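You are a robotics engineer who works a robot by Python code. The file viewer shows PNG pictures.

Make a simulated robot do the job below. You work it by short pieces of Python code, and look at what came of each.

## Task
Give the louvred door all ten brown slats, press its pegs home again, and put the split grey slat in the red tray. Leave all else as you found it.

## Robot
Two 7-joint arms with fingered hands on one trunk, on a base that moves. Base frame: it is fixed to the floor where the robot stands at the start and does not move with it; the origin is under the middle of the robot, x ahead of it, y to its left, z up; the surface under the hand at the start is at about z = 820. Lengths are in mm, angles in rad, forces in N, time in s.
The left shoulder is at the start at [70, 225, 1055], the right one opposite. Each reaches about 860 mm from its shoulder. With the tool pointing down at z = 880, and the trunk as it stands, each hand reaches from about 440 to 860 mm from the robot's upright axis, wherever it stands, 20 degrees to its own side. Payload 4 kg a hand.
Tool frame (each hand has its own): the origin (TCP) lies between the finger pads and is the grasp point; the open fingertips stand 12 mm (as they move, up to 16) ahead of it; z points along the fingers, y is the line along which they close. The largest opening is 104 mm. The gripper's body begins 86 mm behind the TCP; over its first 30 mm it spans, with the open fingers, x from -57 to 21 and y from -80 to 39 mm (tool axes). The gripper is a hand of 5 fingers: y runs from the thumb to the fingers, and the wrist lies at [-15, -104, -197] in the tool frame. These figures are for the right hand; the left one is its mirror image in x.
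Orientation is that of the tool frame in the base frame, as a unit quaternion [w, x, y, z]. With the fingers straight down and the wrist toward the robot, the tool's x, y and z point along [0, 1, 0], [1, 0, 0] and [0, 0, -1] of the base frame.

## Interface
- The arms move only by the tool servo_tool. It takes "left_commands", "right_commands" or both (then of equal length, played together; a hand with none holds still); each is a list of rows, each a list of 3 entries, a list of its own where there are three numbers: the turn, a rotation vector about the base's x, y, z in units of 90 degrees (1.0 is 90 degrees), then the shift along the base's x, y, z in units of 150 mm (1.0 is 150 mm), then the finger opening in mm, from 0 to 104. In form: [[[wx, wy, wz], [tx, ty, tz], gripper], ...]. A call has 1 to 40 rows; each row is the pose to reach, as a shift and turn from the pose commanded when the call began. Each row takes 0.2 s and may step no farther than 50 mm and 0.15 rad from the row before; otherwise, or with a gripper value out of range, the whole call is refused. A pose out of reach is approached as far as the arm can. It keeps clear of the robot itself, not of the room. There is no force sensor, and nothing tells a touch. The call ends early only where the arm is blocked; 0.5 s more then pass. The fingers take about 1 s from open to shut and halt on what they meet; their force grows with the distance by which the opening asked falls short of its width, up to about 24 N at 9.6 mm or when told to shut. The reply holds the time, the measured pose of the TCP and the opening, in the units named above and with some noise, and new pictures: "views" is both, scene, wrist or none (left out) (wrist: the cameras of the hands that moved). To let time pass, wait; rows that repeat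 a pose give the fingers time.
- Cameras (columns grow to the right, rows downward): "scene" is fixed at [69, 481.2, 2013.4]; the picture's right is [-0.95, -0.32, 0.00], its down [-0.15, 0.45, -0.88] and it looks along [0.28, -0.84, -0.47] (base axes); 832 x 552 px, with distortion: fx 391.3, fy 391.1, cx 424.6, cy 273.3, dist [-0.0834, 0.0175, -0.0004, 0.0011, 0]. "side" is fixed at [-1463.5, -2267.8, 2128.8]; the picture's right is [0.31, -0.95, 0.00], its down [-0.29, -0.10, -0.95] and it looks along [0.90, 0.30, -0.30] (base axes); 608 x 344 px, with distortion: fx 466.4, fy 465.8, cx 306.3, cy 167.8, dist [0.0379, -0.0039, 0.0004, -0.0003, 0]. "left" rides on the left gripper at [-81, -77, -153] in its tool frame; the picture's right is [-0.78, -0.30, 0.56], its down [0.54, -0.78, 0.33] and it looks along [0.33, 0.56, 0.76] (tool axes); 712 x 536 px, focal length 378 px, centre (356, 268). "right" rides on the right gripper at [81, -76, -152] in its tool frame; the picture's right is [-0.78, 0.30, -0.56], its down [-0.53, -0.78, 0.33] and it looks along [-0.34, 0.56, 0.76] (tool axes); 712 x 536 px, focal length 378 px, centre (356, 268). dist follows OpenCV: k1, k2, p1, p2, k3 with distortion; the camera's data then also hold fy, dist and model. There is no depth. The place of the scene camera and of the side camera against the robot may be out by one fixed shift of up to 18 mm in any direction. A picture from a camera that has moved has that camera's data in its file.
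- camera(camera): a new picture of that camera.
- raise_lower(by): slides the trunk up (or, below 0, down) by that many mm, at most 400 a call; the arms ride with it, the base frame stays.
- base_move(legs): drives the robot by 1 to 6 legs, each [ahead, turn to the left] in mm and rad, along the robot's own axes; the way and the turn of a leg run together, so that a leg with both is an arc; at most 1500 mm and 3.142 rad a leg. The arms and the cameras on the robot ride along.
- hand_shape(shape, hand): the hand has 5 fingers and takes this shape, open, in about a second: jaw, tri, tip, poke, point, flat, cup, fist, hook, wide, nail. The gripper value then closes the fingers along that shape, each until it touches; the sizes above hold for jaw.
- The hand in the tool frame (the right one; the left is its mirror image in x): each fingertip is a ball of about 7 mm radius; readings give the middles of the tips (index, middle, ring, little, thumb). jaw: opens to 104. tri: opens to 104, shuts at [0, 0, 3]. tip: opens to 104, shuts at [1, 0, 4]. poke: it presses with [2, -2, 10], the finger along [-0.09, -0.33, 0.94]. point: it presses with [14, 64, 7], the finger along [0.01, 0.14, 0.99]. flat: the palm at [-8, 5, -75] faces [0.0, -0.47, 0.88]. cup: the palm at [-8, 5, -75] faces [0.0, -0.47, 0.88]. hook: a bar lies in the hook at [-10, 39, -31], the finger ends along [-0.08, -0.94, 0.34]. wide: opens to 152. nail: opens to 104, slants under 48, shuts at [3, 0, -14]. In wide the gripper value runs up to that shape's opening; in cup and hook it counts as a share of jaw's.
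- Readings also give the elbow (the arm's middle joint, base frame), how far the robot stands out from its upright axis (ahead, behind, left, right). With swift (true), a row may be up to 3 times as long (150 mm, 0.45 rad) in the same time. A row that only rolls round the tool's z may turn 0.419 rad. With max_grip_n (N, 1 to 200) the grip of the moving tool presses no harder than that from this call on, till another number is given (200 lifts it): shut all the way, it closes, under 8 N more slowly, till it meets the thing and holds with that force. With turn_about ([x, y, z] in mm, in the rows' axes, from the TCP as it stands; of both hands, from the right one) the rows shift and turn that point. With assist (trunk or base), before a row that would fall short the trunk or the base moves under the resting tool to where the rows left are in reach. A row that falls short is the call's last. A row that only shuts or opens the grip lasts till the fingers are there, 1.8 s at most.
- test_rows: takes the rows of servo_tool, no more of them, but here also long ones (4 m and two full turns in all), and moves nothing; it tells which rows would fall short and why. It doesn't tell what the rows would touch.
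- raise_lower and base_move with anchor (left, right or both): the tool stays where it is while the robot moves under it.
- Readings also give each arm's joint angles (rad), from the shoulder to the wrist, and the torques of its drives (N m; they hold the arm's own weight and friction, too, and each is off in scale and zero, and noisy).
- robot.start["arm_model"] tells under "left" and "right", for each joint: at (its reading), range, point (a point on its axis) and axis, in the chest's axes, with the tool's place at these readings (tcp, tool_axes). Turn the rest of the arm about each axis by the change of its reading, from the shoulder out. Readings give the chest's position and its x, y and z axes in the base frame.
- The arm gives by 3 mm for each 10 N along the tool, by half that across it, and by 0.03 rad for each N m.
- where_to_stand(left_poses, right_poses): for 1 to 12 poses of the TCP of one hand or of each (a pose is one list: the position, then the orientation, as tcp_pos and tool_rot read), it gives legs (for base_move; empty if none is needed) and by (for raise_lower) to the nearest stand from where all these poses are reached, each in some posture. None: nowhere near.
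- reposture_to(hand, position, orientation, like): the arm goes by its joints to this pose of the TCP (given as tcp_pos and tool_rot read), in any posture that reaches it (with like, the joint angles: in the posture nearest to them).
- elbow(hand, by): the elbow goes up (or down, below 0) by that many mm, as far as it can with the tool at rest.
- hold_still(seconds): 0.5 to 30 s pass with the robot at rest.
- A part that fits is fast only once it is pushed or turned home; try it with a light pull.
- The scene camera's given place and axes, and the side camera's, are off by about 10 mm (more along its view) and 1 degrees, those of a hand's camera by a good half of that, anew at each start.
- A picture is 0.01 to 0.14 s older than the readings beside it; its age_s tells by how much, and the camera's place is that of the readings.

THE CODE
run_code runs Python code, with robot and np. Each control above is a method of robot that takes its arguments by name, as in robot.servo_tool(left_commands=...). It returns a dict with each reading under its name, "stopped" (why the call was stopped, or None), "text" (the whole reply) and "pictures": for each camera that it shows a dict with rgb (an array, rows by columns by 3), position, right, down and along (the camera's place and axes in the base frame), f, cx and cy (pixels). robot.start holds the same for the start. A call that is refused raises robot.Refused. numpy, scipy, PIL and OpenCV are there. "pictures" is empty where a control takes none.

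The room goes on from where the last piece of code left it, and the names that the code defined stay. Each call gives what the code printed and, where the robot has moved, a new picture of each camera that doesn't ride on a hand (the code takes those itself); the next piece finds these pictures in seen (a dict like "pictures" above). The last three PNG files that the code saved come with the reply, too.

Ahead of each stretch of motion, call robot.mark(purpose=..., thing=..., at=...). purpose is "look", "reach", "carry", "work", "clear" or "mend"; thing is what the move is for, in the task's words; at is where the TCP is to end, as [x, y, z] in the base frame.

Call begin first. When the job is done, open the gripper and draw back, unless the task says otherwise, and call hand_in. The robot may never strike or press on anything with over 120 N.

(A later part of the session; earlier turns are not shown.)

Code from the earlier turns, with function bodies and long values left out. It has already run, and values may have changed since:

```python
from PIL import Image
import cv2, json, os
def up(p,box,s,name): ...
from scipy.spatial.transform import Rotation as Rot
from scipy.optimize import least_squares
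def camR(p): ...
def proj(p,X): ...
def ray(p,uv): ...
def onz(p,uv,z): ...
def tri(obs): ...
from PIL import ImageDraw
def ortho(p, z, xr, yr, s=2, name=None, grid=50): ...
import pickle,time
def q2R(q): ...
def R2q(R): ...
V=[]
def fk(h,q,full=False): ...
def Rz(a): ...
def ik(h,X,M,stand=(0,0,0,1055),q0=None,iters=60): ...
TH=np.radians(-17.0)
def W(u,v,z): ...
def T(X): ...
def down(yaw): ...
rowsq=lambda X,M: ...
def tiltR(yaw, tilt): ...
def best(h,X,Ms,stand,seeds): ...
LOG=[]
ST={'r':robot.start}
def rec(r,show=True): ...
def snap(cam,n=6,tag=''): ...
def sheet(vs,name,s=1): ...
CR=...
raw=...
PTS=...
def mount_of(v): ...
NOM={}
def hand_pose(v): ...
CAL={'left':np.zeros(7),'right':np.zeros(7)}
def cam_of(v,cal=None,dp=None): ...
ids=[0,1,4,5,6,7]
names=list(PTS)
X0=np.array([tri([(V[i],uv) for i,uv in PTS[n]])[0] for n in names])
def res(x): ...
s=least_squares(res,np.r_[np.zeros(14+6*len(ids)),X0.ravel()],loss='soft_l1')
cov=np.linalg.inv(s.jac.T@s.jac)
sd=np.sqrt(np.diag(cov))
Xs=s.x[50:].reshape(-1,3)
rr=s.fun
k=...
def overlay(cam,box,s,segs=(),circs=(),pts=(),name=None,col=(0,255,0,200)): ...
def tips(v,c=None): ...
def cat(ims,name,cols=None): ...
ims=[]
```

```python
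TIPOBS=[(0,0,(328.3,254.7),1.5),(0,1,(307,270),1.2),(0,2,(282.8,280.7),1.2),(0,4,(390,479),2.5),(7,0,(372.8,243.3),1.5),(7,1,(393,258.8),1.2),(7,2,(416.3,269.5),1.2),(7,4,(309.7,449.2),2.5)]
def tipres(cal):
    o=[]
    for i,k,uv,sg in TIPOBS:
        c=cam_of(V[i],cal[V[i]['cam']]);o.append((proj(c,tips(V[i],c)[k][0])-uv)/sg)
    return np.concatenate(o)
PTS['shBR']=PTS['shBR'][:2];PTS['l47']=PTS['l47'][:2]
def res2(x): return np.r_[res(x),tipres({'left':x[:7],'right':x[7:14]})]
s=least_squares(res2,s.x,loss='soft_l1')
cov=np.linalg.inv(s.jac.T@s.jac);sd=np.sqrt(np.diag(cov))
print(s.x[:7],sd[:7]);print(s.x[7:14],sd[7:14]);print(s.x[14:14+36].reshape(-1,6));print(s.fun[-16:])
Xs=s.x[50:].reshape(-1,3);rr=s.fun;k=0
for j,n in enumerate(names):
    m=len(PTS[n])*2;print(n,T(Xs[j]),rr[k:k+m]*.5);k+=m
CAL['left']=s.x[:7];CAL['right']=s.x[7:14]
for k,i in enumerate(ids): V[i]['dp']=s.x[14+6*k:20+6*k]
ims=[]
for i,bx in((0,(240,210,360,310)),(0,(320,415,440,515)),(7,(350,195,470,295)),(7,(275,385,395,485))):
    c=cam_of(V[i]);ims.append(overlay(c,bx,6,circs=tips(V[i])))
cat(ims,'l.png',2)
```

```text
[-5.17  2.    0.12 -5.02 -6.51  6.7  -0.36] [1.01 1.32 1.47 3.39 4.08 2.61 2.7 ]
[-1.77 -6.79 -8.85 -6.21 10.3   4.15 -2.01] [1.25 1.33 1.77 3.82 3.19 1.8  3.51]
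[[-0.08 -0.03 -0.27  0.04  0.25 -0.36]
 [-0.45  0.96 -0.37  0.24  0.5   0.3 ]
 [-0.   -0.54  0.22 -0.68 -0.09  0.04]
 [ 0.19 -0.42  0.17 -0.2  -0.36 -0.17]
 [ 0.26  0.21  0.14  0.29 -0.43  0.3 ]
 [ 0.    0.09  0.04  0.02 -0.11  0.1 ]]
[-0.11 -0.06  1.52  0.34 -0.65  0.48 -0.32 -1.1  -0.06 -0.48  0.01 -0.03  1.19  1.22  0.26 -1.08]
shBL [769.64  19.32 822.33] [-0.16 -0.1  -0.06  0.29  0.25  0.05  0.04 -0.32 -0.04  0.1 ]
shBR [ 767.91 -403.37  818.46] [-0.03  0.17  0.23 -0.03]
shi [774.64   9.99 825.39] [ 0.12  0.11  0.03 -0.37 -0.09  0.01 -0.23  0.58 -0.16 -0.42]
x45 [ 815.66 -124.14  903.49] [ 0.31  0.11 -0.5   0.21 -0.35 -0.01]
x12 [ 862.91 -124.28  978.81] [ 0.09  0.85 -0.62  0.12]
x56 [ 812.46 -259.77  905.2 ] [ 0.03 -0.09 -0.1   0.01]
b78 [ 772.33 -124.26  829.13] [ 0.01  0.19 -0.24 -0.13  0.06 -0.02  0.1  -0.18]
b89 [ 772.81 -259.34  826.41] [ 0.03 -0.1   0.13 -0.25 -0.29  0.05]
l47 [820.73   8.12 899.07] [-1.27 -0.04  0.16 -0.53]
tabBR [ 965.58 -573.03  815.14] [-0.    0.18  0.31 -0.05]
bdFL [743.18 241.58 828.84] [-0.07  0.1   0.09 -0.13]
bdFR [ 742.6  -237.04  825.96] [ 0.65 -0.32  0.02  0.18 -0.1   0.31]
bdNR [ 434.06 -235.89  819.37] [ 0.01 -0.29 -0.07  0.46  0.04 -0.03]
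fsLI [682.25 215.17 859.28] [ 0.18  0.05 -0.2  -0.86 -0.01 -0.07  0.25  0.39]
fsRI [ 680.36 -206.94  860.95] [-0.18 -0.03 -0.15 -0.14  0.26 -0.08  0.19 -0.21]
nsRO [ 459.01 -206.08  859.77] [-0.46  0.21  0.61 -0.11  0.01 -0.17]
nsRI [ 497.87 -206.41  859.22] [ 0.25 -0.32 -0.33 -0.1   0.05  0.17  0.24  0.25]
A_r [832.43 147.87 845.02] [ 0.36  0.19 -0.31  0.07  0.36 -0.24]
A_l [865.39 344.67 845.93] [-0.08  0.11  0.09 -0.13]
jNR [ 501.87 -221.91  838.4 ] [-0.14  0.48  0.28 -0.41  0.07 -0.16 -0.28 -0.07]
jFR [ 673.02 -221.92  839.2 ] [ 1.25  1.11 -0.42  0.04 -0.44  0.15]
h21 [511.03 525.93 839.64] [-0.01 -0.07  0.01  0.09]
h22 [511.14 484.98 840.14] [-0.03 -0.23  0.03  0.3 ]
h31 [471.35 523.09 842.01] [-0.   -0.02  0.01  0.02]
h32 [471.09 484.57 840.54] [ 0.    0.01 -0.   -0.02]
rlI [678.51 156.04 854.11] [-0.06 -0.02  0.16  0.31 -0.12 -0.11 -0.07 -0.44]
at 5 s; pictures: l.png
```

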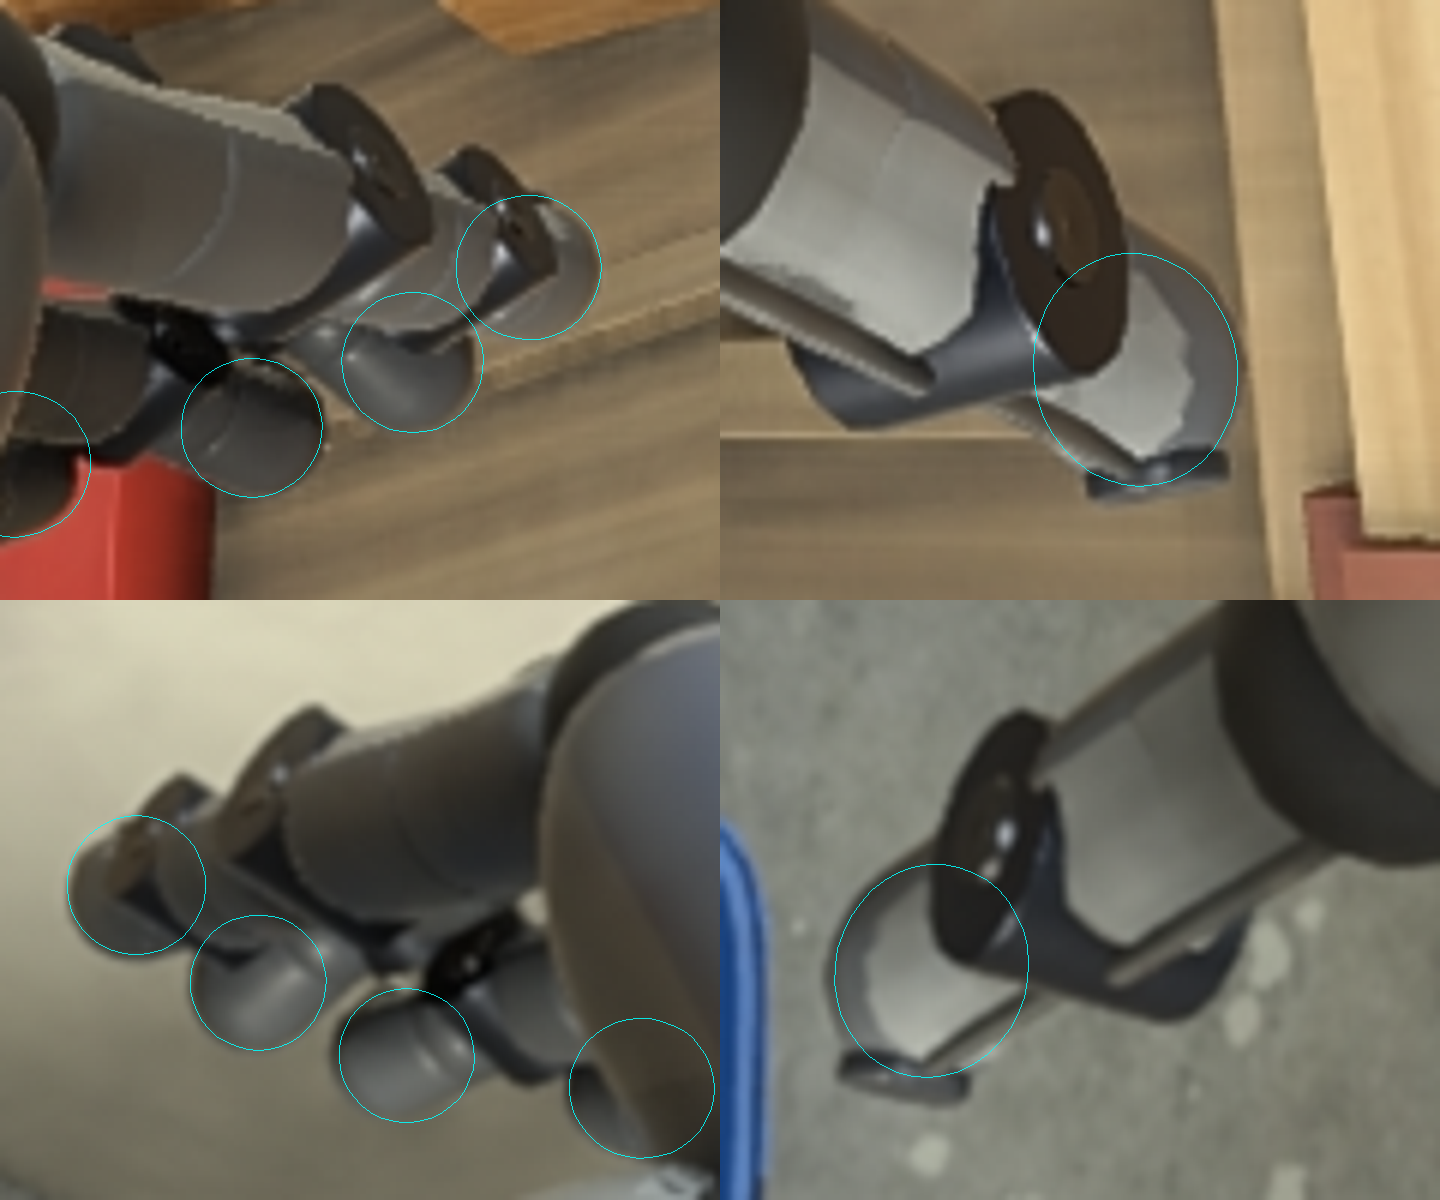

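```python
PR=dict(cu=589.3,cv=4.3,dth=0.0,zt=854.,ts=5.5,hd=24.,hin=91.,hout=130.,hl=210.5,rin=151.5,rout=204.,
 sp=28.,s0=0.,sa=45.,sw=32.,st=5.,sz=0.,sl=198.,pv=180.,pu=110.5,ph=12.,pr0=10.,pr1=8.,
 nsu=0.,nsv=0.,nsa=0.,fsu=0.,fsv=0.,fsa=0.,sw2=39.)
def Rx(a): return Rot.from_euler('x',a).as_matrix()
def Ry(a): return Rot.from_euler('y',a).as_matrix()
def rz(a):
    c,s=np.cos(a),np.sin(a);return np.array([[c,-s,0],[s,c,0],[0,0,1.]])
def rx(a):
    c,s=np.cos(a),np.sin(a);return np.array([[1,0,0],[0,c,-s],[0,s,c]])
def ry(a):
    c,s=np.cos(a),np.sin(a);return np.array([[c,0,s],[0,1,0],[-s,0,c]])
RT=rz(TH)
def doorF(p): return RT@np.array([p['cu'],p['cv'],p['zt']]),rz(TH+p['dth']/1000)
def D(x,y,z,p=None):
    o,R=doorF(p or PR);return o+R@np.array([x,y,z],float)
def Dinv(X,p=None):
    o,R=doorF(p or PR);return (np.array(X)-o)@R
def slat_top(k,p): # centre of the top edge face of slat k (1..10) in the door frame
    a=np.radians(p['sa']);return np.array([0,p['s0']+(5.5-k)*p['sp']-p['sw']/2*np.sin(a),p['sz']-p['st']/2*np.sin(a)])
def bodies(p,state):
    o,R=doorF(p);B={}
    def add(n,c,h,M=None): B[n]=(o+R@np.array(c,float),R if M is None else R@M,np.array(h,float))
    for n,sg in(('n',-1),('f',1)):
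        add('stile'+n,(sg*(p['hin']+p['hout'])/2,0,-p['hd']/2),((p['hout']-p['hin'])/2,p['hl'],p['hd']/2))
        if n+'s' in state: add('strip'+n,(sg*p['pu']+p[n+'su'],p[n+'sv'],p['ts']/2),(p['sw2']/2,p['hl'],p['ts']/2),rz(p[n+'sa']/1000))
    for n,sg in(('L',1),('R',-1)): add('rail'+n,(0,sg*(p['rin']+p['rout'])/2,-p['hd']/2),(p['hin'],(p['rout']-p['rin'])/2,p['hd']/2))
    a=np.radians(p['sa']);M=rx(a)
    for k in range(1,11):
        if k in state: add('slat%d'%k,slat_top(k,p)-M[:,2]*p['sw']/2,(p['sl']/2,p['st']/2,p['sw']/2),M)
    return B
SG=np.array([[i,j,k] for i in(-1,1) for j in(-1,1) for k in(-1,1)])
EI=[(a,b) for a in range(8) for b in range(a+1,8) if np.abs(SG[a]-SG[b]).sum()==2]
def visible(cam,X,B):
    o=cam['position'];d=X-o;vis=np.ones(len(X),bool)
    for n,(c,M,h) in B.items():
        oo=(o-c)@M;dd=d@M;hh=h-0.15
        with np.errstate(divide='ignore',invalid='ignore'):
            t1=(-hh-oo)/dd;t2=(hh-oo)/dd
        tn=np.minimum(t1,t2).max(1);tf=np.maximum(t1,t2).min(1)
        vis&=~((tn<tf)&(tn<1)&(tf>0))
    return vis
def wire(cam,B,step=2.):
    segs=[]
    for n,(c,M,h) in B.items():
        C=c+(SG*h)@M.T
        for a,b in EI:
            m=max(2,int(np.linalg.norm(C[a]-C[b])/step)+1);X=np.linspace(C[a],C[b],m);v=visible(cam,X,B)
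            idx=np.where(v)[0]
            for g in np.split(idx,np.where(np.diff(idx)>1)[0]+1):
                if len(g)>1: segs.append(X[[g[0],g[-1]]])
    return segs
def ring(c,r,M=np.eye(3)):
    t=np.linspace(0,2*np.pi,40);return c+r*(np.outer(np.cos(t),M[:,0])+np.outer(np.sin(t),M[:,1]))
PEG={a+b:(sa,sb) for a,sa in(('n',-1),('f',1)) for b,sb in(('l',1),('m',0),('r',-1))}
def pegpos(n,p=None):
    p=p or PR;return D(PEG[n][0]*p['pu'],PEG[n][1]*p['pv'],p['ts'],p)
def pegrings(p,ns=PEG):
    return [ring(pegpos(n,p)+[0,0,z],r) for n in ns for z,r in((0,p['pr0']),(p['ph'],p['pr1']))]
S0={'ns','fs',2,3,5,6,7,8,9,10}
for i in(0,1,4,5,6,7): V[i]['state']=set(S0)
B=bodies(PR,S0)
c=cam_of(V[0]);overlay(c,(380,150,712,536),3.5,wire(c,B)+pegrings(PR),name='l.png')
c=cam_of(V[1]);overlay(c,(0,0,400,400),3.3,wire(c,B)+pegrings(PR),name='r.png')
```

```text
at 5 s; pictures: l.png, r.png
```

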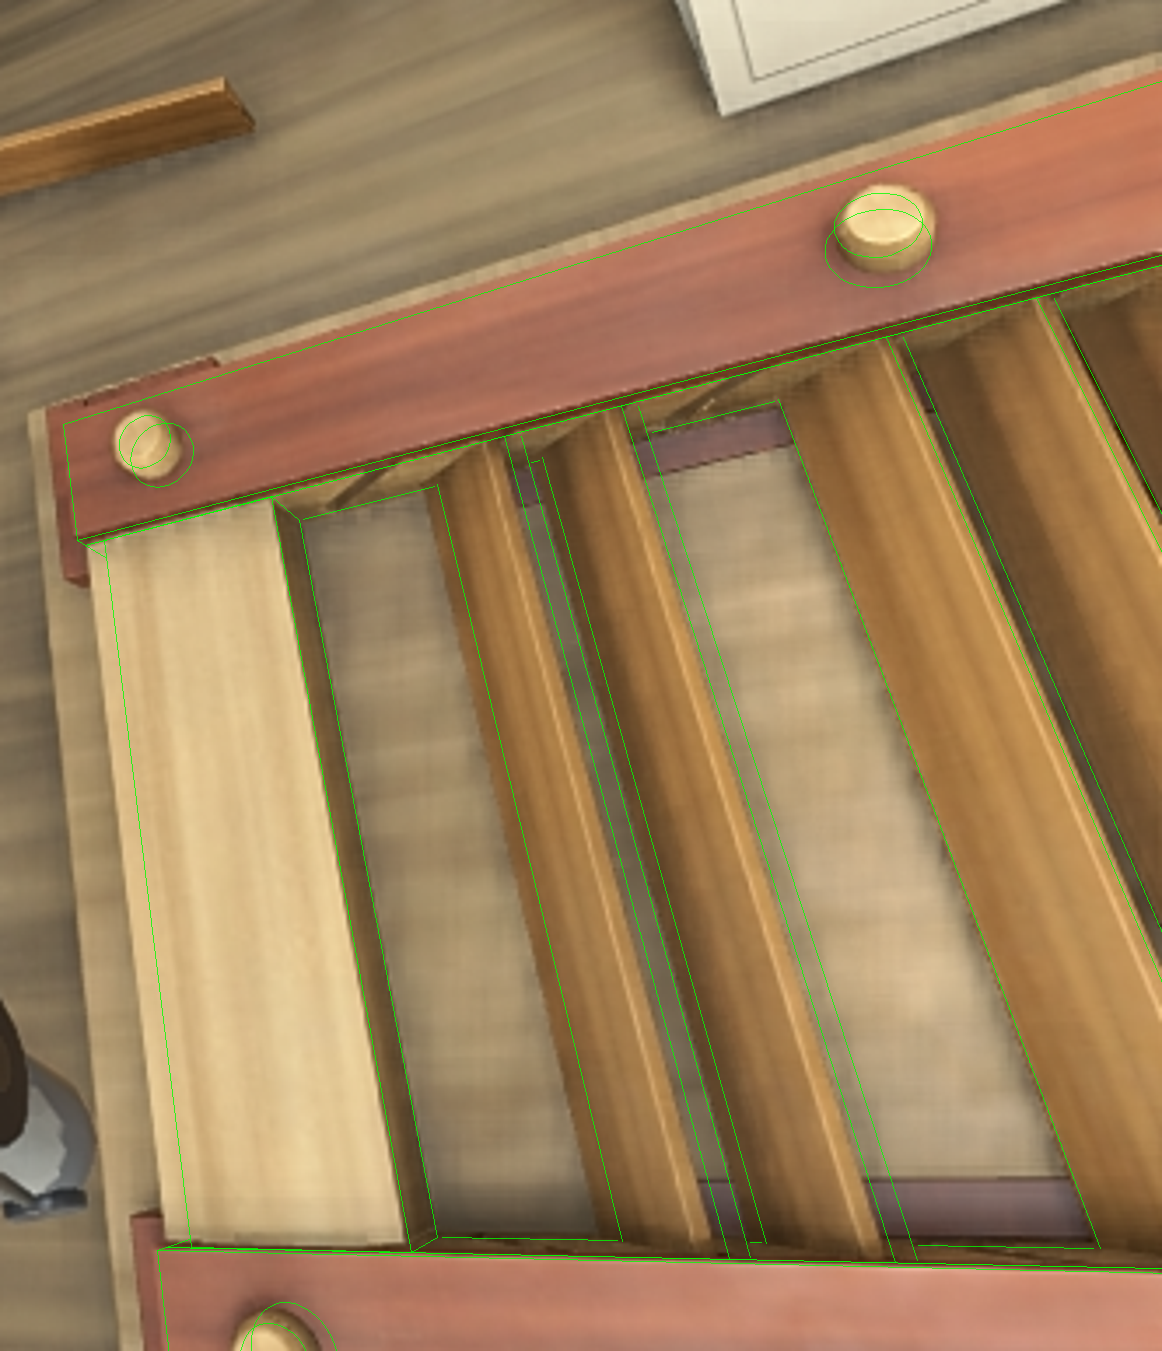

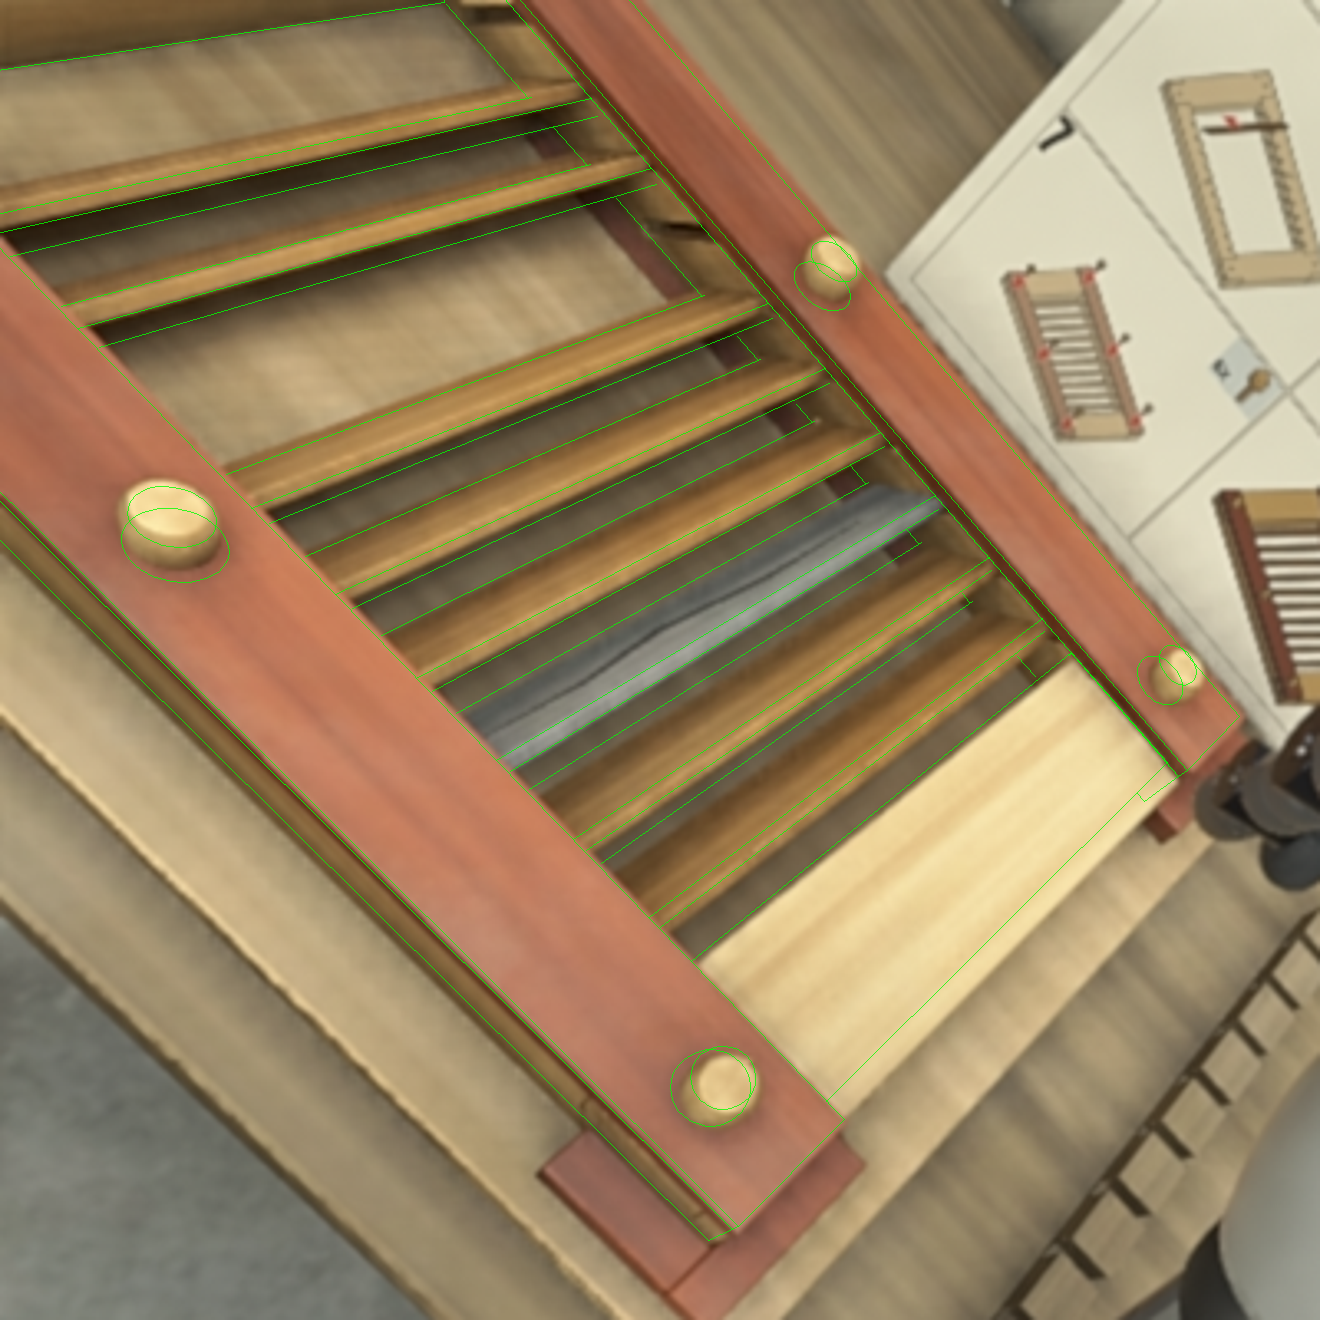

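```python
from scipy.ndimage import map_coordinates,gaussian_filter
def prep(v):
    if 'lab' not in v:
        lab=cv2.cvtColor(v['rgb'].astype(np.float32)/255,cv2.COLOR_RGB2Lab)
        v['lab']=gaussian_filter(lab,(0.5,0.5,0))
        warm=(lab[...,2]>6)|(lab[...,1]>7)
        m=cv2.morphologyEx((~warm).astype(np.uint8),cv2.MORPH_OPEN,np.ones((13,13),np.uint8))
        v['hand']=cv2.dilate(m,np.ones((9,9),np.uint8))>0
    return v['lab']
def edge_find(v,uv,t,R=4.,minc=1.5,al=2):
    lab=prep(v);n=np.stack([-t[:,1],t[:,0]],1);s=np.arange(-R-1,R+1.01,0.25);a=np.arange(-al,al+.1,1.)
    Pp=uv[:,None,None]+s[None,:,None,None]*n[:,None,None]+a[None,None,:,None]*t[:,None,None]
    pr=np.stack([map_coordinates(lab[...,c],[Pp[...,1]-.5,Pp[...,0]-.5],order=1,mode='nearest').mean(2) for c in range(3)],-1)
    g=np.linalg.norm((pr[:,4:]-pr[:,:-4])*[1,1.3,1.0],axis=-1);ss=s[2:-2]
    g=gaussian_filter(g,(0,1.0))
    pk=(g[:,1:-1]>=g[:,:-2])&(g[:,1:-1]>g[:,2:]);sc=np.where(pk,g[:,1:-1]*np.exp(-0.5*(ss[1:-1]/(0.7*R))**2),0)
    j=sc.argmax(1)+1;i=np.arange(len(uv));y0,y1,y2=g[i,j-1],g[i,j],g[i,j+1]
    off=ss[j]+0.25*np.clip(0.5*(y0-y2)/np.minimum(y0-2*y1+y2,-1e-6),-1,1)
    ok=(sc.max(1)>0)&(y1>minc)
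    return uv+off[:,None]*n,n,ok,y1
def samples(v,cam,B,only=None,R=4.,px=7,minc=2.,usehand=True,sel=None):
    prep(v);N=[];Lc=[];UV=[];Tn=[]
    for n,(c,M,h) in B.items():
        if only is not None and not only(n): continue
        C=c+(SG*h)@M.T;q=proj(cam,C)
        for a,b in EI:
            if sel is not None and not sel(n,SG[a],SG[b]): continue
            if (q[[a,b]]<-9000).any(): continue
            ln=np.linalg.norm(q[a]-q[b])
            if ln<7: continue
            m=int(min(max(1,(ln-6)/px),120));f=(3+(np.arange(m)+.5)/m*(ln-6))/ln
            loc=SG[a]+f[:,None]*(SG[b]-SG[a]);X=c+(loc*h)@M.T;uv=proj(cam,X)
            ok=(uv[:,0]>6)&(uv[:,0]<706)&(uv[:,1]>6)&(uv[:,1]<530)
            dl=(C[b]-C[a])/ln*3
            if ok.any(): ok&=visible(cam,X,B)&visible(cam,X+dl,B)&visible(cam,X-dl,B)
            if usehand: ok[ok]&=~v['hand'][uv[ok,1].astype(int),uv[ok,0].astype(int)]
            N+=[n]*ok.sum();Lc.append(loc[ok]);UV.append(uv[ok]);Tn.append(np.tile((q[b]-q[a])/ln,(ok.sum(),1)))
    if not N: return None
    N=np.array(N);Lc=np.vstack(Lc);UV=np.vstack(UV);Tn=np.vstack(Tn)
    m,nn,ok,g=edge_find(v,UV,Tn,R,minc)
    return dict(N=N[ok],L=Lc[ok],m=m[ok],n=nn[ok],w=np.clip(g[ok]/6,0.3,1),groups={n:np.where(N[ok]==n)[0] for n in set(N[ok])})
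def spts(S,B):
    X=np.zeros((len(S['L']),3))
    for n,ix in S['groups'].items():
        c,M,h=B[n];X[ix]=c+(S['L'][ix]*h)@M.T
    return X
def sres(S,cam,X): return ((proj(cam,X)-S['m'])*S['n']).sum(1)*S['w']
DPS=np.array([.5,.5,.5,1,1,1]);CALS=np.array([5,5,5,9,9,9,1.])
def fit(ids,free,Rs=(5,3,2,2),cal=True,usepts=True,model=None,only=None,sel=None,sig=1.2,verbose=True,dpfree=True,prior=None):
    model=model or bodies;fn=list(free);nc=14 if cal else 0;p0=dict(PR) if prior is None else {**PR,**prior}
    pn=[n for n in PTS if sum(i in ids for i,_ in PTS[n])>1] if usepts else []
    for R in Rs:
        SS={i:samples(V[i],cam_of(V[i]),model(PR,V[i]['state']),only,R,sel=sel) for i in ids}
        Xp={n:tri([(cam_of(V[i]),uv) for i,uv in PTS[n] if i in ids])[0] for n in pn}
        for it in range(3):
            n=nc+len(fn)+6*len(ids)+3*len(pn);H=np.zeros((n,n));g=np.zeros(n);stat={}
            def acc(r,J,idx,c=1.):
                w=1/(1+(r/c)**2);H[np.ix_(idx,idx)]+=J.T@(J*w[:,None]);g[idx]+=J.T@(w*r)
            for k,i in enumerate(ids):
                v=V[i];h=v['cam'];v.setdefault('dp',np.zeros(6));c0=cam_of(v);co=0 if h=='left' else 7
                cs=[cam_of(v,CAL[h]+0.01*np.eye(7)[j]) for j in range(7)] if cal else []
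                cs+=[cam_of(v,None,v['dp']+0.01*np.eye(6)[j]) for j in range(6)]
                ci=(list(range(co,co+7)) if cal else [])+list(range(nc+len(fn)+6*k,nc+len(fn)+6*k+6))
                S=SS[i]
                if S is not None and len(S['L']):
                    X=spts(S,model(PR,v['state']));r=sres(S,c0,X)
                    J=[(sres(S,c,X)-r)/.01 for c in cs]+[(sres(S,c0,spts(S,model({**PR,f:PR[f]+.01},v['state'])))-r)/.01 for f in fn]
                    acc(r/sig,np.array(J).T/sig,ci+list(range(nc,nc+len(fn))),0.6/sig);stat[i]=(len(r),round(float(np.median(np.abs(r))),2))
                for j,nm in enumerate(pn):
                    for ii,uv in PTS[nm]:
                        if ii==i:
                            q=proj(c0,Xp[nm]);J=[(proj(c,Xp[nm])-q)/.01 for c in cs]+[(proj(c0,Xp[nm]+.01*e)-q)/.01 for e in np.eye(3)]
                            b=nc+len(fn)+6*len(ids)+3*j;acc((q-uv)/.5,np.array(J).T/.5,ci+[b,b+1,b+2],2.)
                if cal:
                    for ii,kk,uv,sg in TIPOBS:
                        if ii==i:
                            f=lambda c:proj(c,tips(v,c)[kk][0]);q=f(c0);acc((q-uv)/sg,np.array([(f(c)-q)/.01 for c in cs]).T/sg,ci,3.)
                acc(v['dp']/DPS,np.diag(1/DPS),ci[-6:],1e3)
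                if not dpfree: H[ci[-6:],ci[-6:]]+=1e9
            if cal:
                for h,co in(('left',0),('right',7)): acc(CAL[h]/CALS,np.diag(1/CALS),list(range(co,co+7)),1e3)
            for j,f in enumerate(fn): acc(np.array([(PR[f]-p0[f])/free[f]]),np.array([[1/free[f]]]),[nc+j],1e3)
            C=np.linalg.inv(H+1e-9*np.eye(n));d=-C@g
            if cal: CAL['left']=CAL['left']+d[:7];CAL['right']=CAL['right']+d[7:14]
            for j,f in enumerate(fn): PR[f]+=d[nc+j]
            for k,i in enumerate(ids): V[i]['dp']=V[i]['dp']+d[nc+len(fn)+6*k:][:6]
            for j,nm in enumerate(pn): Xp[nm]=Xp[nm]+d[nc+len(fn)+6*len(ids)+3*j:][:3]
    sd=np.sqrt(np.diag(C))
    if verbose:
        if cal: print('L',CAL['left'],sd[:7]);print('R',CAL['right'],sd[7:14])
        print(', '.join('%s %.2f(%.2f)'%(f,PR[f],sd[nc+j]) for j,f in enumerate(fn)))
        for i in ids: print(i,V[i]['cam'],V[i]['tag'],stat.get(i),V[i]['dp'])
    return Xp
PR.update(rout=208.5,s0=3.,st=4.,sa=42.)
FREE=dict(cu=9,cv=9,dth=30,zt=9,ts=2,hd=3,hin=2,hout=2,hl=2,rin=2,rout=3,sp=1,s0=4,sa=6,sw=3,st=1.5,sz=1.5,pu=2,sw2=2)
t0=time.time();Xp=fit([0,1,4,5,6,7],FREE,Rs=(5,4,3,2,2));print(time.time()-t0)
B=bodies(PR,S0)
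c=cam_of(V[0]);overlay(c,(380,150,712,536),3.5,wire(c,B)+pegrings(PR),name='l.png')
c=cam_of(V[1]);overlay(c,(0,0,400,400),3.3,wire(c,B)+pegrings(PR),name='r.png')
```

```text
L [-5.57  1.36 -0.43 -5.85 -6.96  5.76 -0.16] [0.59 0.82 0.81 1.87 1.65 1.55 0.9 ]
R [-0.57 -7.71 -9.79 -5.59  7.98  4.99  0.04] [0.68 0.7  0.88 1.63 1.38 1.35 0.94]
cu 588.60(0.84), cv 2.84(0.58), dth -4.29(1.67), zt 856.17(1.40), ts 7.21(0.20), hd 27.30(0.32), hin 90.61(0.21), hout 130.86(0.31), hl 210.54(0.44), rin 152.48(0.32), rout 210.43(0.43), sp 29.06(0.06), s0 2.36(0.14), sa 40.25(0.34), sw 33.15(0.35), st 5.05(0.08), sz -0.56(0.40), pu 110.72(0.25), sw2 40.40(0.14)
0 left start (875, 0.18) [-0.17  0.04 -0.27  0.18  0.35 -0.37]
1 right start (1002, 0.13) [-0.37  0.46 -0.5  -0.01  0.62  0.25]
4 left raised (715, 0.28) [-0.21 -0.58  0.17 -0.62 -0.05  0.11]
5 right raised (898, 0.18) [ 0.3  -0.27  0.19 -0.23 -0.31 -0.35]
6 left turned (719, 0.11) [ 0.44  0.05  0.18  0.13 -0.49  0.2 ]
7 right turned (271, 0.2) [ 0.01  0.3   0.22  0.16 -0.43  0.37]
12.20677638053894
at 5 s; pictures: l.png, r.png
```

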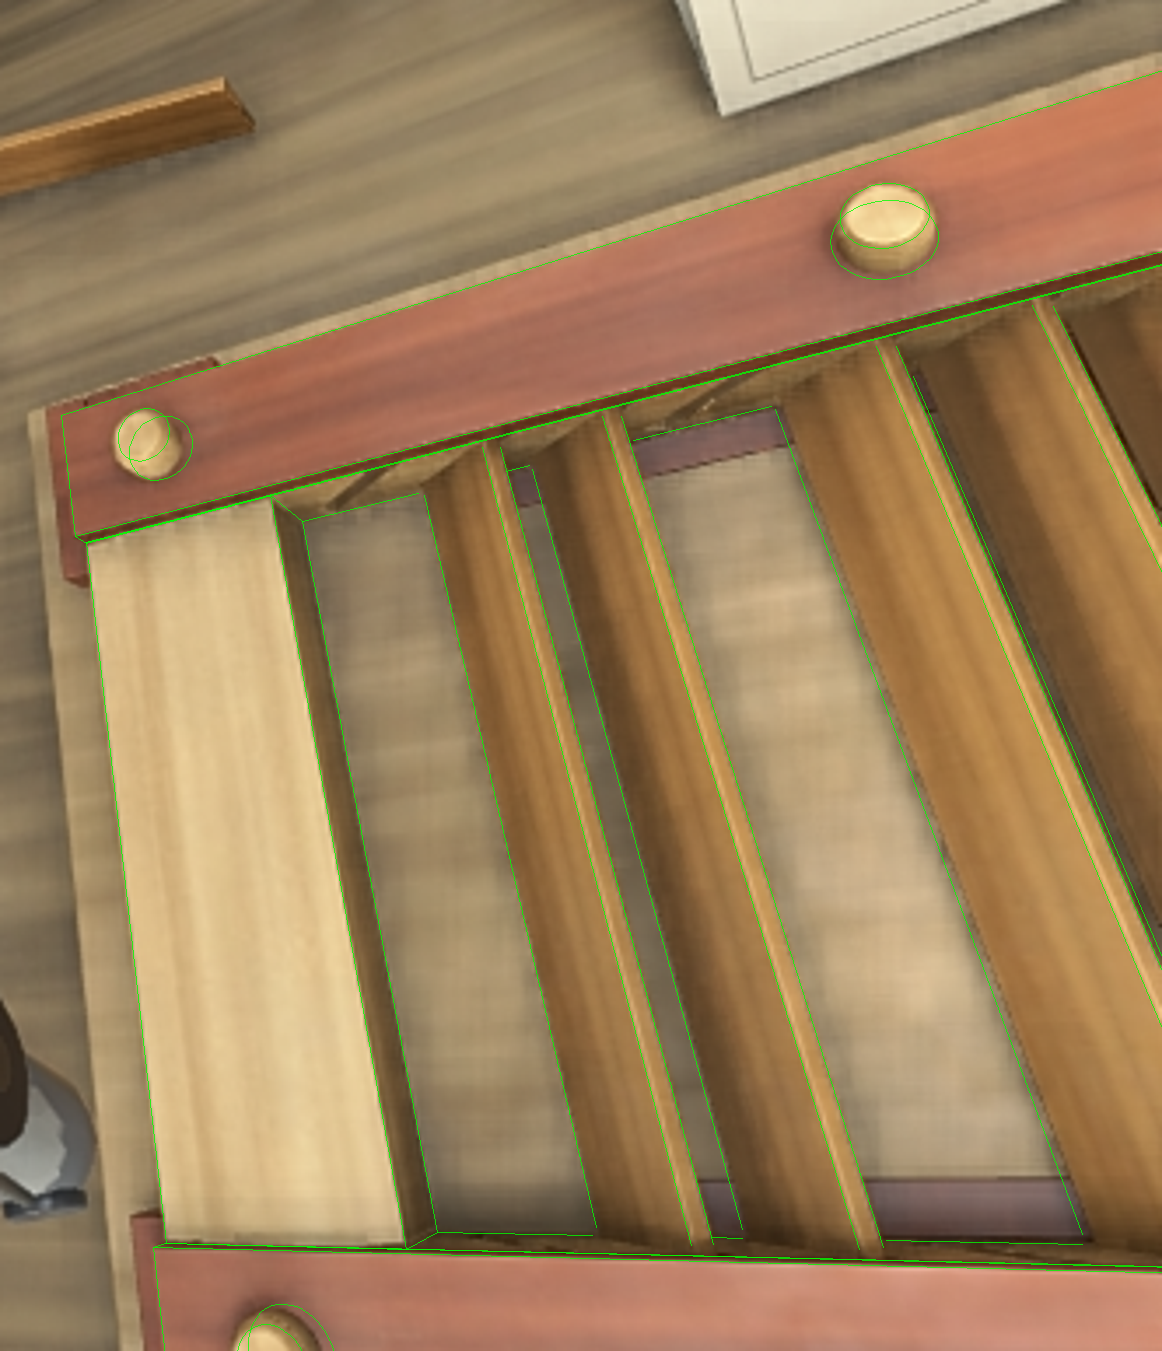

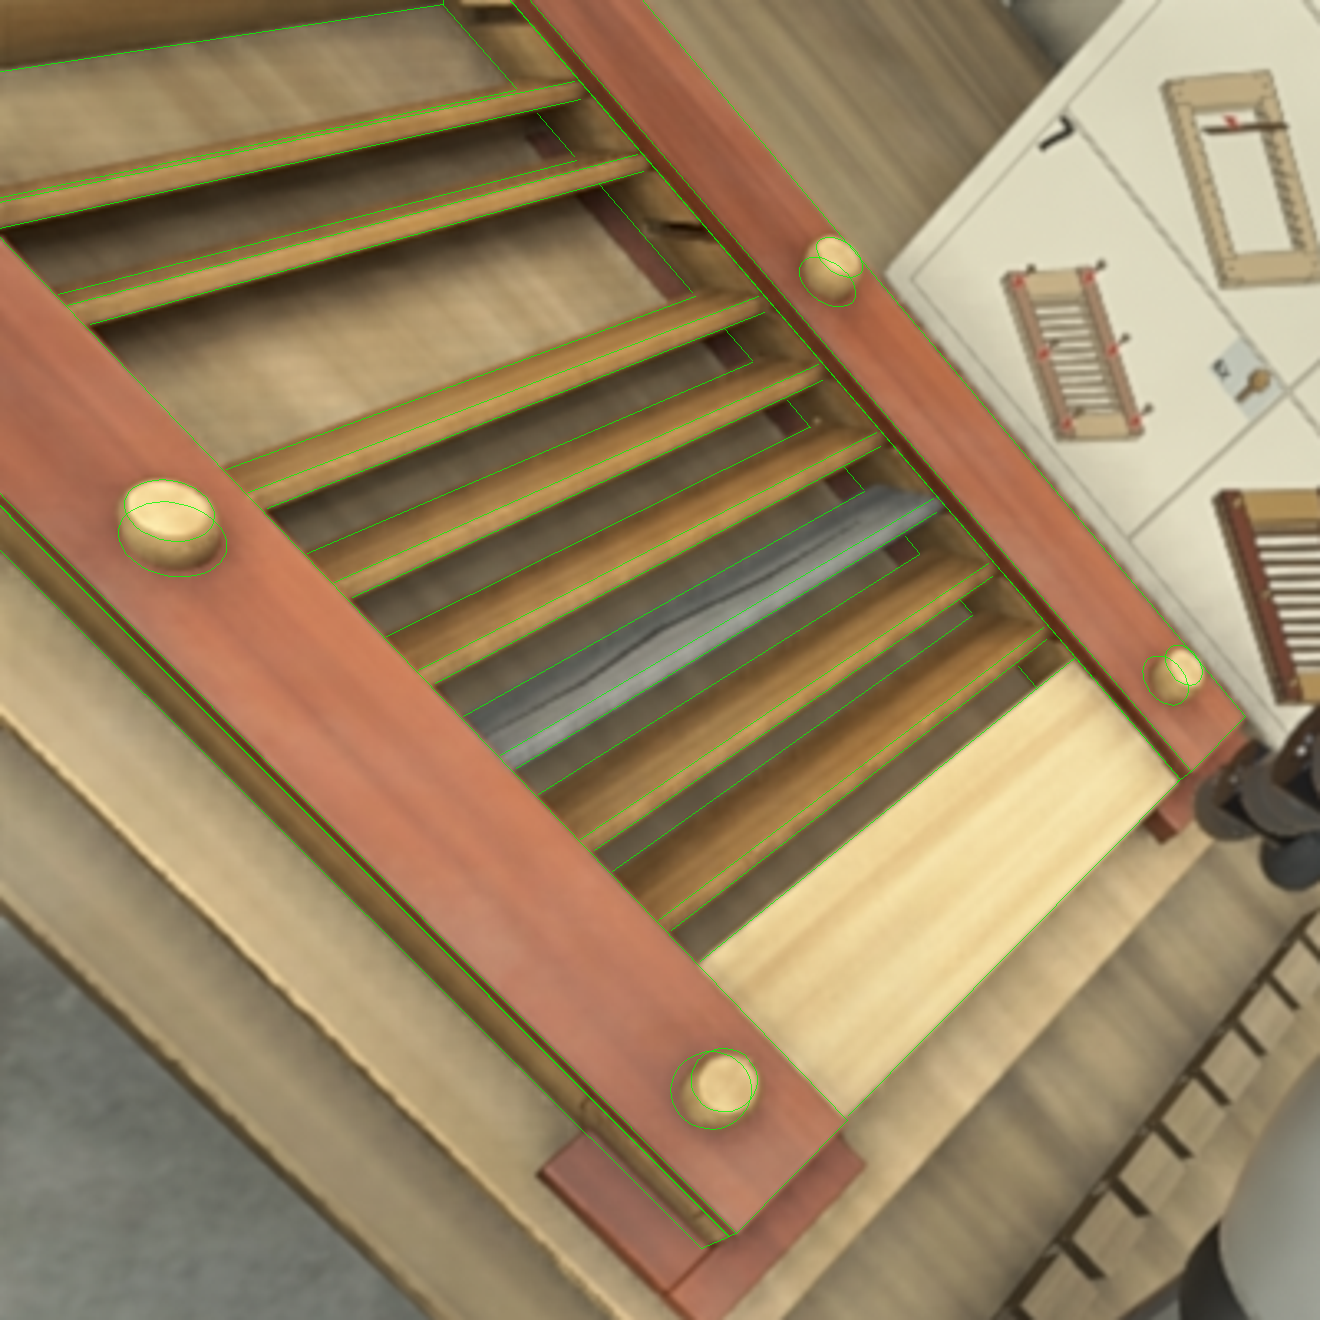

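```python
CMD={};GR={'left':104.,'right':104.};BIAS={'left':np.zeros(3),'right':np.zeros(3)}
def sync(h=None):
    for h in([h] if h else ['left','right']):
        r=ST['r'];CMD[h]=(np.array(r[h+'_tcp_pos']),q2R(r[h+'_tool_rot']).as_matrix())
sync()
def rv(M): return Rot.from_matrix(M).as_rotvec()
def mkrows(h,wps,win=1.5):
    # wps: (X,M,grip,speed mm/row); None keeps the value
    X0,M0=CMD[h];K=[np.r_[np.zeros(6),GR[h]]];ts=[0.];Xp,Mp,gp=X0,M0,GR[h]
    for w in wps:
        X,M,g,sp=(list(w)+[None]*4)[:4];X=Xp if X is None else np.array(X,float);M=Mp if M is None else M;g=gp if g is None else g;sp=sp or 44
        r1=rv(M@M0.T);d=max(np.linalg.norm(X-Xp)/sp,np.linalg.norm(r1-K[-1][:3])/0.135,abs(g-gp)/22,0.3)
        ts.append(ts[-1]+d);K.append(np.r_[r1,X-X0,g]);Xp,Mp,gp=X,M,g
    K=np.array(K);tot=ts[-1]+win;n=int(np.ceil(tot-1e-6));out=[]
    for i in range(1,n+1):
        tt=i*tot/n-np.linspace(0,win,15);out.append([np.interp(tt,ts,K[:,j]).mean() for j in range(7)])
    out=np.array(out);out[-1]=K[-1]
    return out
def torows(a): return [[(r[:3]/(np.pi/2)).tolist(),(r[3:6]/150).tolist(),float(np.clip(r[6],0,104))] for r in a]
def play(A,show=True,test=False,**kw):
    n=max(len(a) for a in A.values());A={h:np.vstack([a]+[a[-1:]]*(n-len(a))) for h,a in A.items()}
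    args={h+'_commands':torows(a) for h,a in A.items()}
    if test: r=robot.test_rows(**args);print(n,'rows:',r['text']);return r
    r=robot.servo_tool(**args,views='none',**kw);rec(r,False)
    for h,a in A.items():
        X0,M0=CMD[h];CMD[h]=(X0+a[-1,3:6],Rot.from_rotvec(a[-1,:3]).as_matrix()@M0);GR[h]=float(a[-1,6])
        e=np.array(r[h+'_tcp_pos'])-CMD[h][0];er=rv(q2R(r[h+'_tool_rot']).as_matrix()@CMD[h][1].T)
        LOG[-1]['cmd_'+h]=CMD[h]
        if show: print('t %.1f %s n=%d at %s err %s rot %s gap %.1f q %s'%(r['time'],h,n,T(r[h+'_tcp_pos']),T(e),T(er)*1000,r[h+'_finger_gap'],np.array(r[h+'_joint angles'])))
    if r['stopped']: print('STOPPED',r['stopped']);print(r['text'])
    return r
def go(h,*wps,win=1.5,**kw): return play({h:mkrows(h,wps,win)},**kw)
def mark(p,t,X): robot.mark(purpose=p,thing=t,at=[float(x) for x in X])
Z=np.array([0,0,1.])
PR['pv']=181.5
STATE=set(S0)
def look(h,tag='',n=5):
    v=snap(h,n,tag);v['state']=set(STATE);return v
X=pegpos('fr');print(T(X))
wp=[(X+Z*90,down(-50),42)]
go('left',*wp,test=True)
```

```text
[ 698.54 -179.13  863.38]
8 rows: every row is in reach
left fingertips at the last pose, as now bent (base frame): [[632.0, -432.0, 951.0], [648.0, -426.0, 950.0], [664.0, -421.0, 954.0], [676.0, -412.0, 973.0], [592.0, -322.0, 952.0]]
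at 5 s; pictures: scene, side
```

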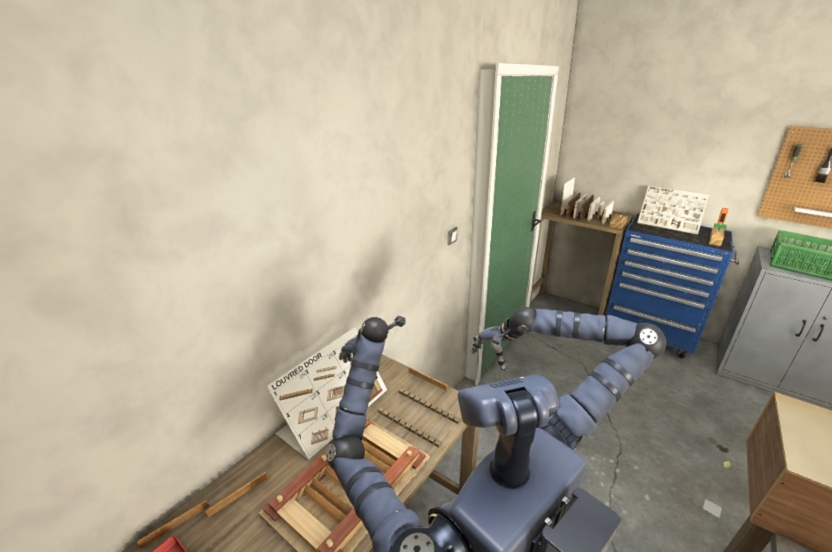

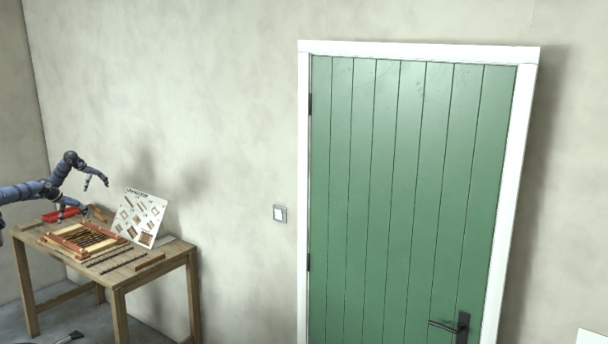

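```python
X=pegpos('fr');mark('reach','far right peg',X+Z*15)
r=go('left',(X+Z*110,down(-50),48),(X+Z*50,None,40,25))
print(r['left_fingertips'])
v=look('left','above fr');c=cam_of(v)
overlay(c,(0,0,712,536),2,wire(c,bodies(PR,STATE))+pegrings(PR),tips(v),name='l.png')
```

```text
t 6.9 left n=10 at [ 696.64 -182.29  914.7 ] err [-1.91 -3.16  1.32] rot [ 5.42 -1.61 -0.75] gap 39.3 q [ 1.13  0.08 -0.98  0.99  0.85 -1.09  0.07]
[[-6.1, 26.7, 3.8], [11.0, 27.0, 3.8], [27.5, 28.3, -0.4], [42.0, 29.8, -11.5], [0.1, -26.7, 2.6]]
at 7 s; pictures: scene, side, l.png
```

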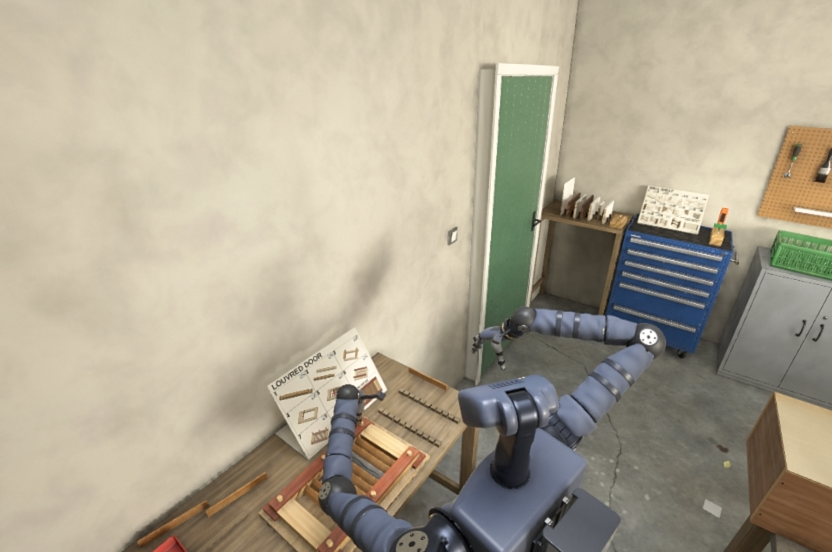

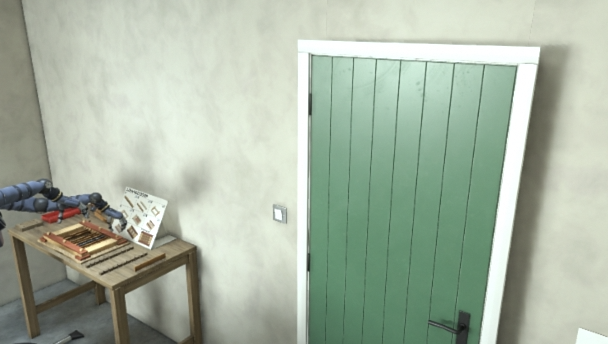

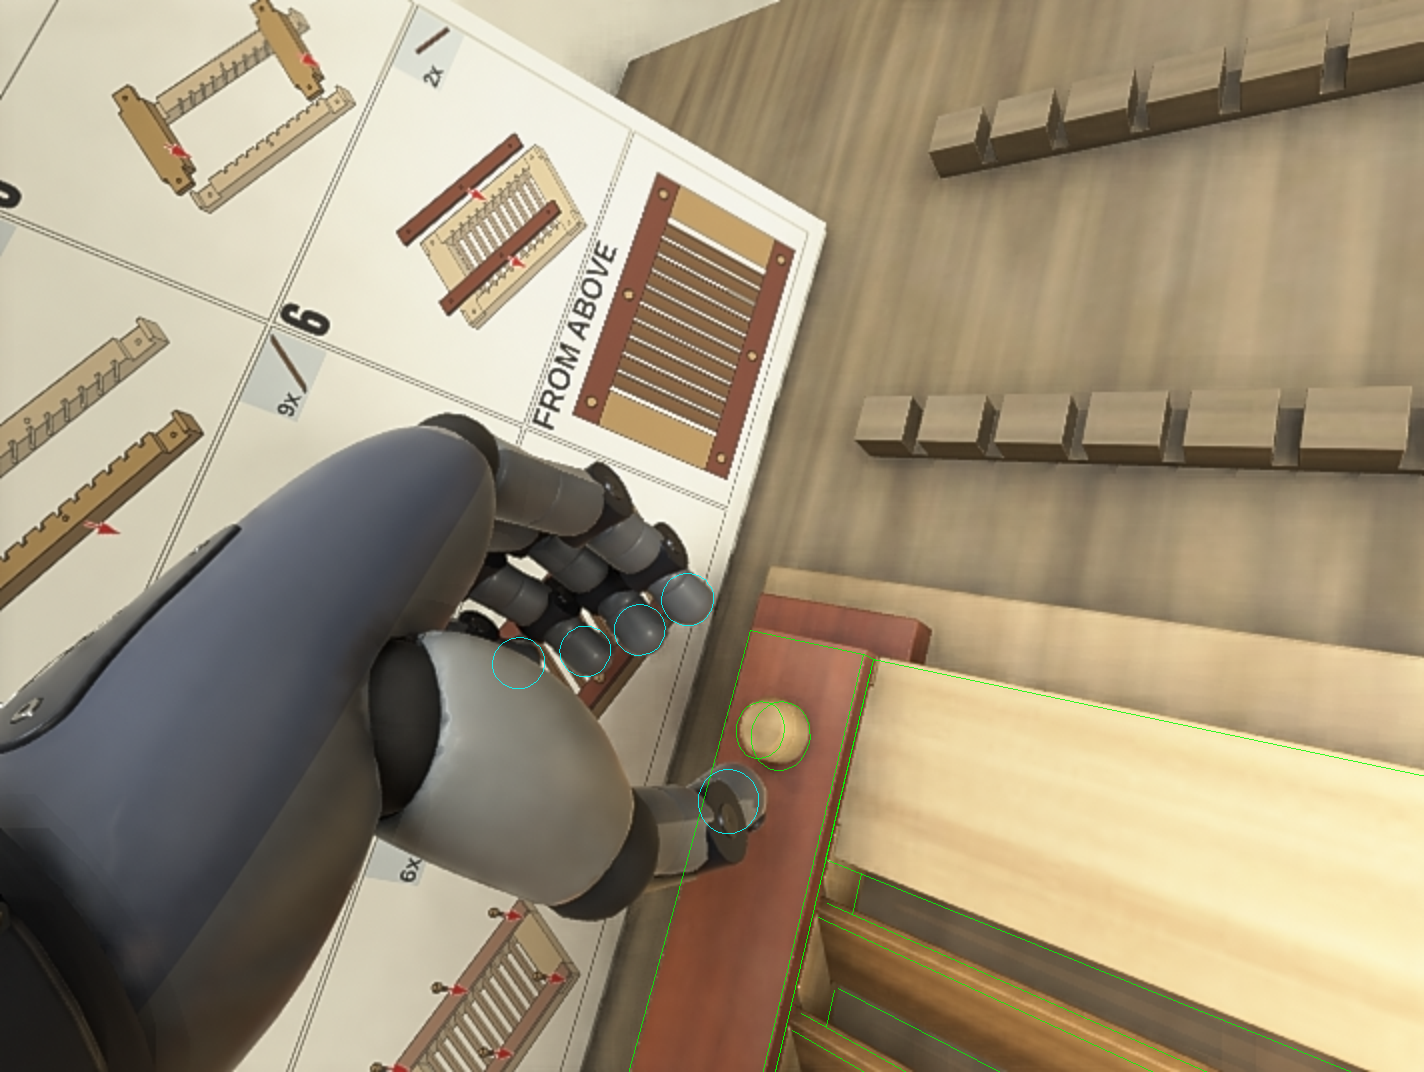

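```python
i=v['id']
for n,p in dict(shBR=(826,222),x56=(526,428),b89=(726,507),tabBR=(629,62),bdFR=(770,567)).items(): PTS[n].append((i,np.array(p)/2))
for n in('fsLI','fsRI','nsRO','nsRI','rlI'): PTS.pop(n,None)
IDS=[0,1,4,5,6,7,i]
Xp=fit(IDS,FREE,Rs=(3,2))
for n,X in Xp.items(): print(n,T(X))
c=cam_of(v)
cat([overlay(c,(270,270,420,430),5,pegrings(PR),tips(v)),overlay(c,(270,270,420,430),5)],'l.png')
```

```text
L [-5.44  0.92 -0.78 -6.34 -8.06  4.66 -0.61] [0.53 0.65 0.75 1.57 1.31 1.31 0.88]
R [ -0.04  -8.08 -10.69  -3.62   7.69   4.32  -0.2 ] [0.63 0.65 0.77 1.44 1.28 1.27 0.94]
cu 587.79(0.64), cv 2.40(0.45), dth -5.85(1.45), zt 857.11(1.11), ts 7.23(0.18), hd 27.46(0.31), hin 90.45(0.16), hout 130.72(0.26), hl 210.40(0.36), rin 152.43(0.26), rout 210.21(0.36), sp 29.07(0.05), s0 1.98(0.12), sa 43.65(0.30), sw 29.48(0.23), st 5.14(0.07), sz -0.75(0.39), pu 110.58(0.20), sw2 40.37(0.12)
0 left start (892, 0.14) [-0.18  0.04 -0.36  0.22  0.06 -0.38]
1 right start (1014, 0.12) [-0.45  0.37 -0.42 -0.01  0.63  0.29]
4 left raised (732, 0.12) [-0.15 -0.59  0.04 -0.77 -0.08  0.08]
5 right raised (898, 0.16) [ 0.37 -0.27  0.22 -0.06 -0.32 -0.44]
6 left turned (721, 0.13) [ 0.27 -0.16  0.3   0.24 -0.39  0.5 ]
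7 right turned (272, 0.17) [-0.14  0.27  0.17  0.   -0.33  0.36]
9 left above fr (391, 0.13) [ 0.28  0.34  0.04  0.2   0.04 -0.26]
shBL [768.39  17.81 823.45]
shBR [ 764.22 -403.75  822.76]
shi [773.31   8.47 826.53]
x45 [ 814.53 -125.42  904.72]
x12 [ 862.32 -125.4   979.51]
x56 [ 812.9  -260.4   903.77]
b78 [ 770.93 -125.52  830.52]
b89 [ 770.09 -260.58  828.78]
l47 [819.09   6.36 900.44]
tabBR [ 963.28 -574.11  816.97]
bdFL [741.68 239.43 831.19]
bdFR [ 741.12 -238.03  827.79]
bdNR [ 432.54 -236.2   822.2 ]
A_r [831.17 146.06 846.23]
A_l [864.03 342.07 847.75]
jNR [ 500.5  -222.37  840.38]
jFR [ 671.86 -222.56  840.02]
h21 [511.19 523.8  841.47]
h22 [511.2  482.9  842.06]
h31 [471.61 521.18 843.75]
h32 [471.25 482.73 842.34]
at 7 s; pictures: l.png
```

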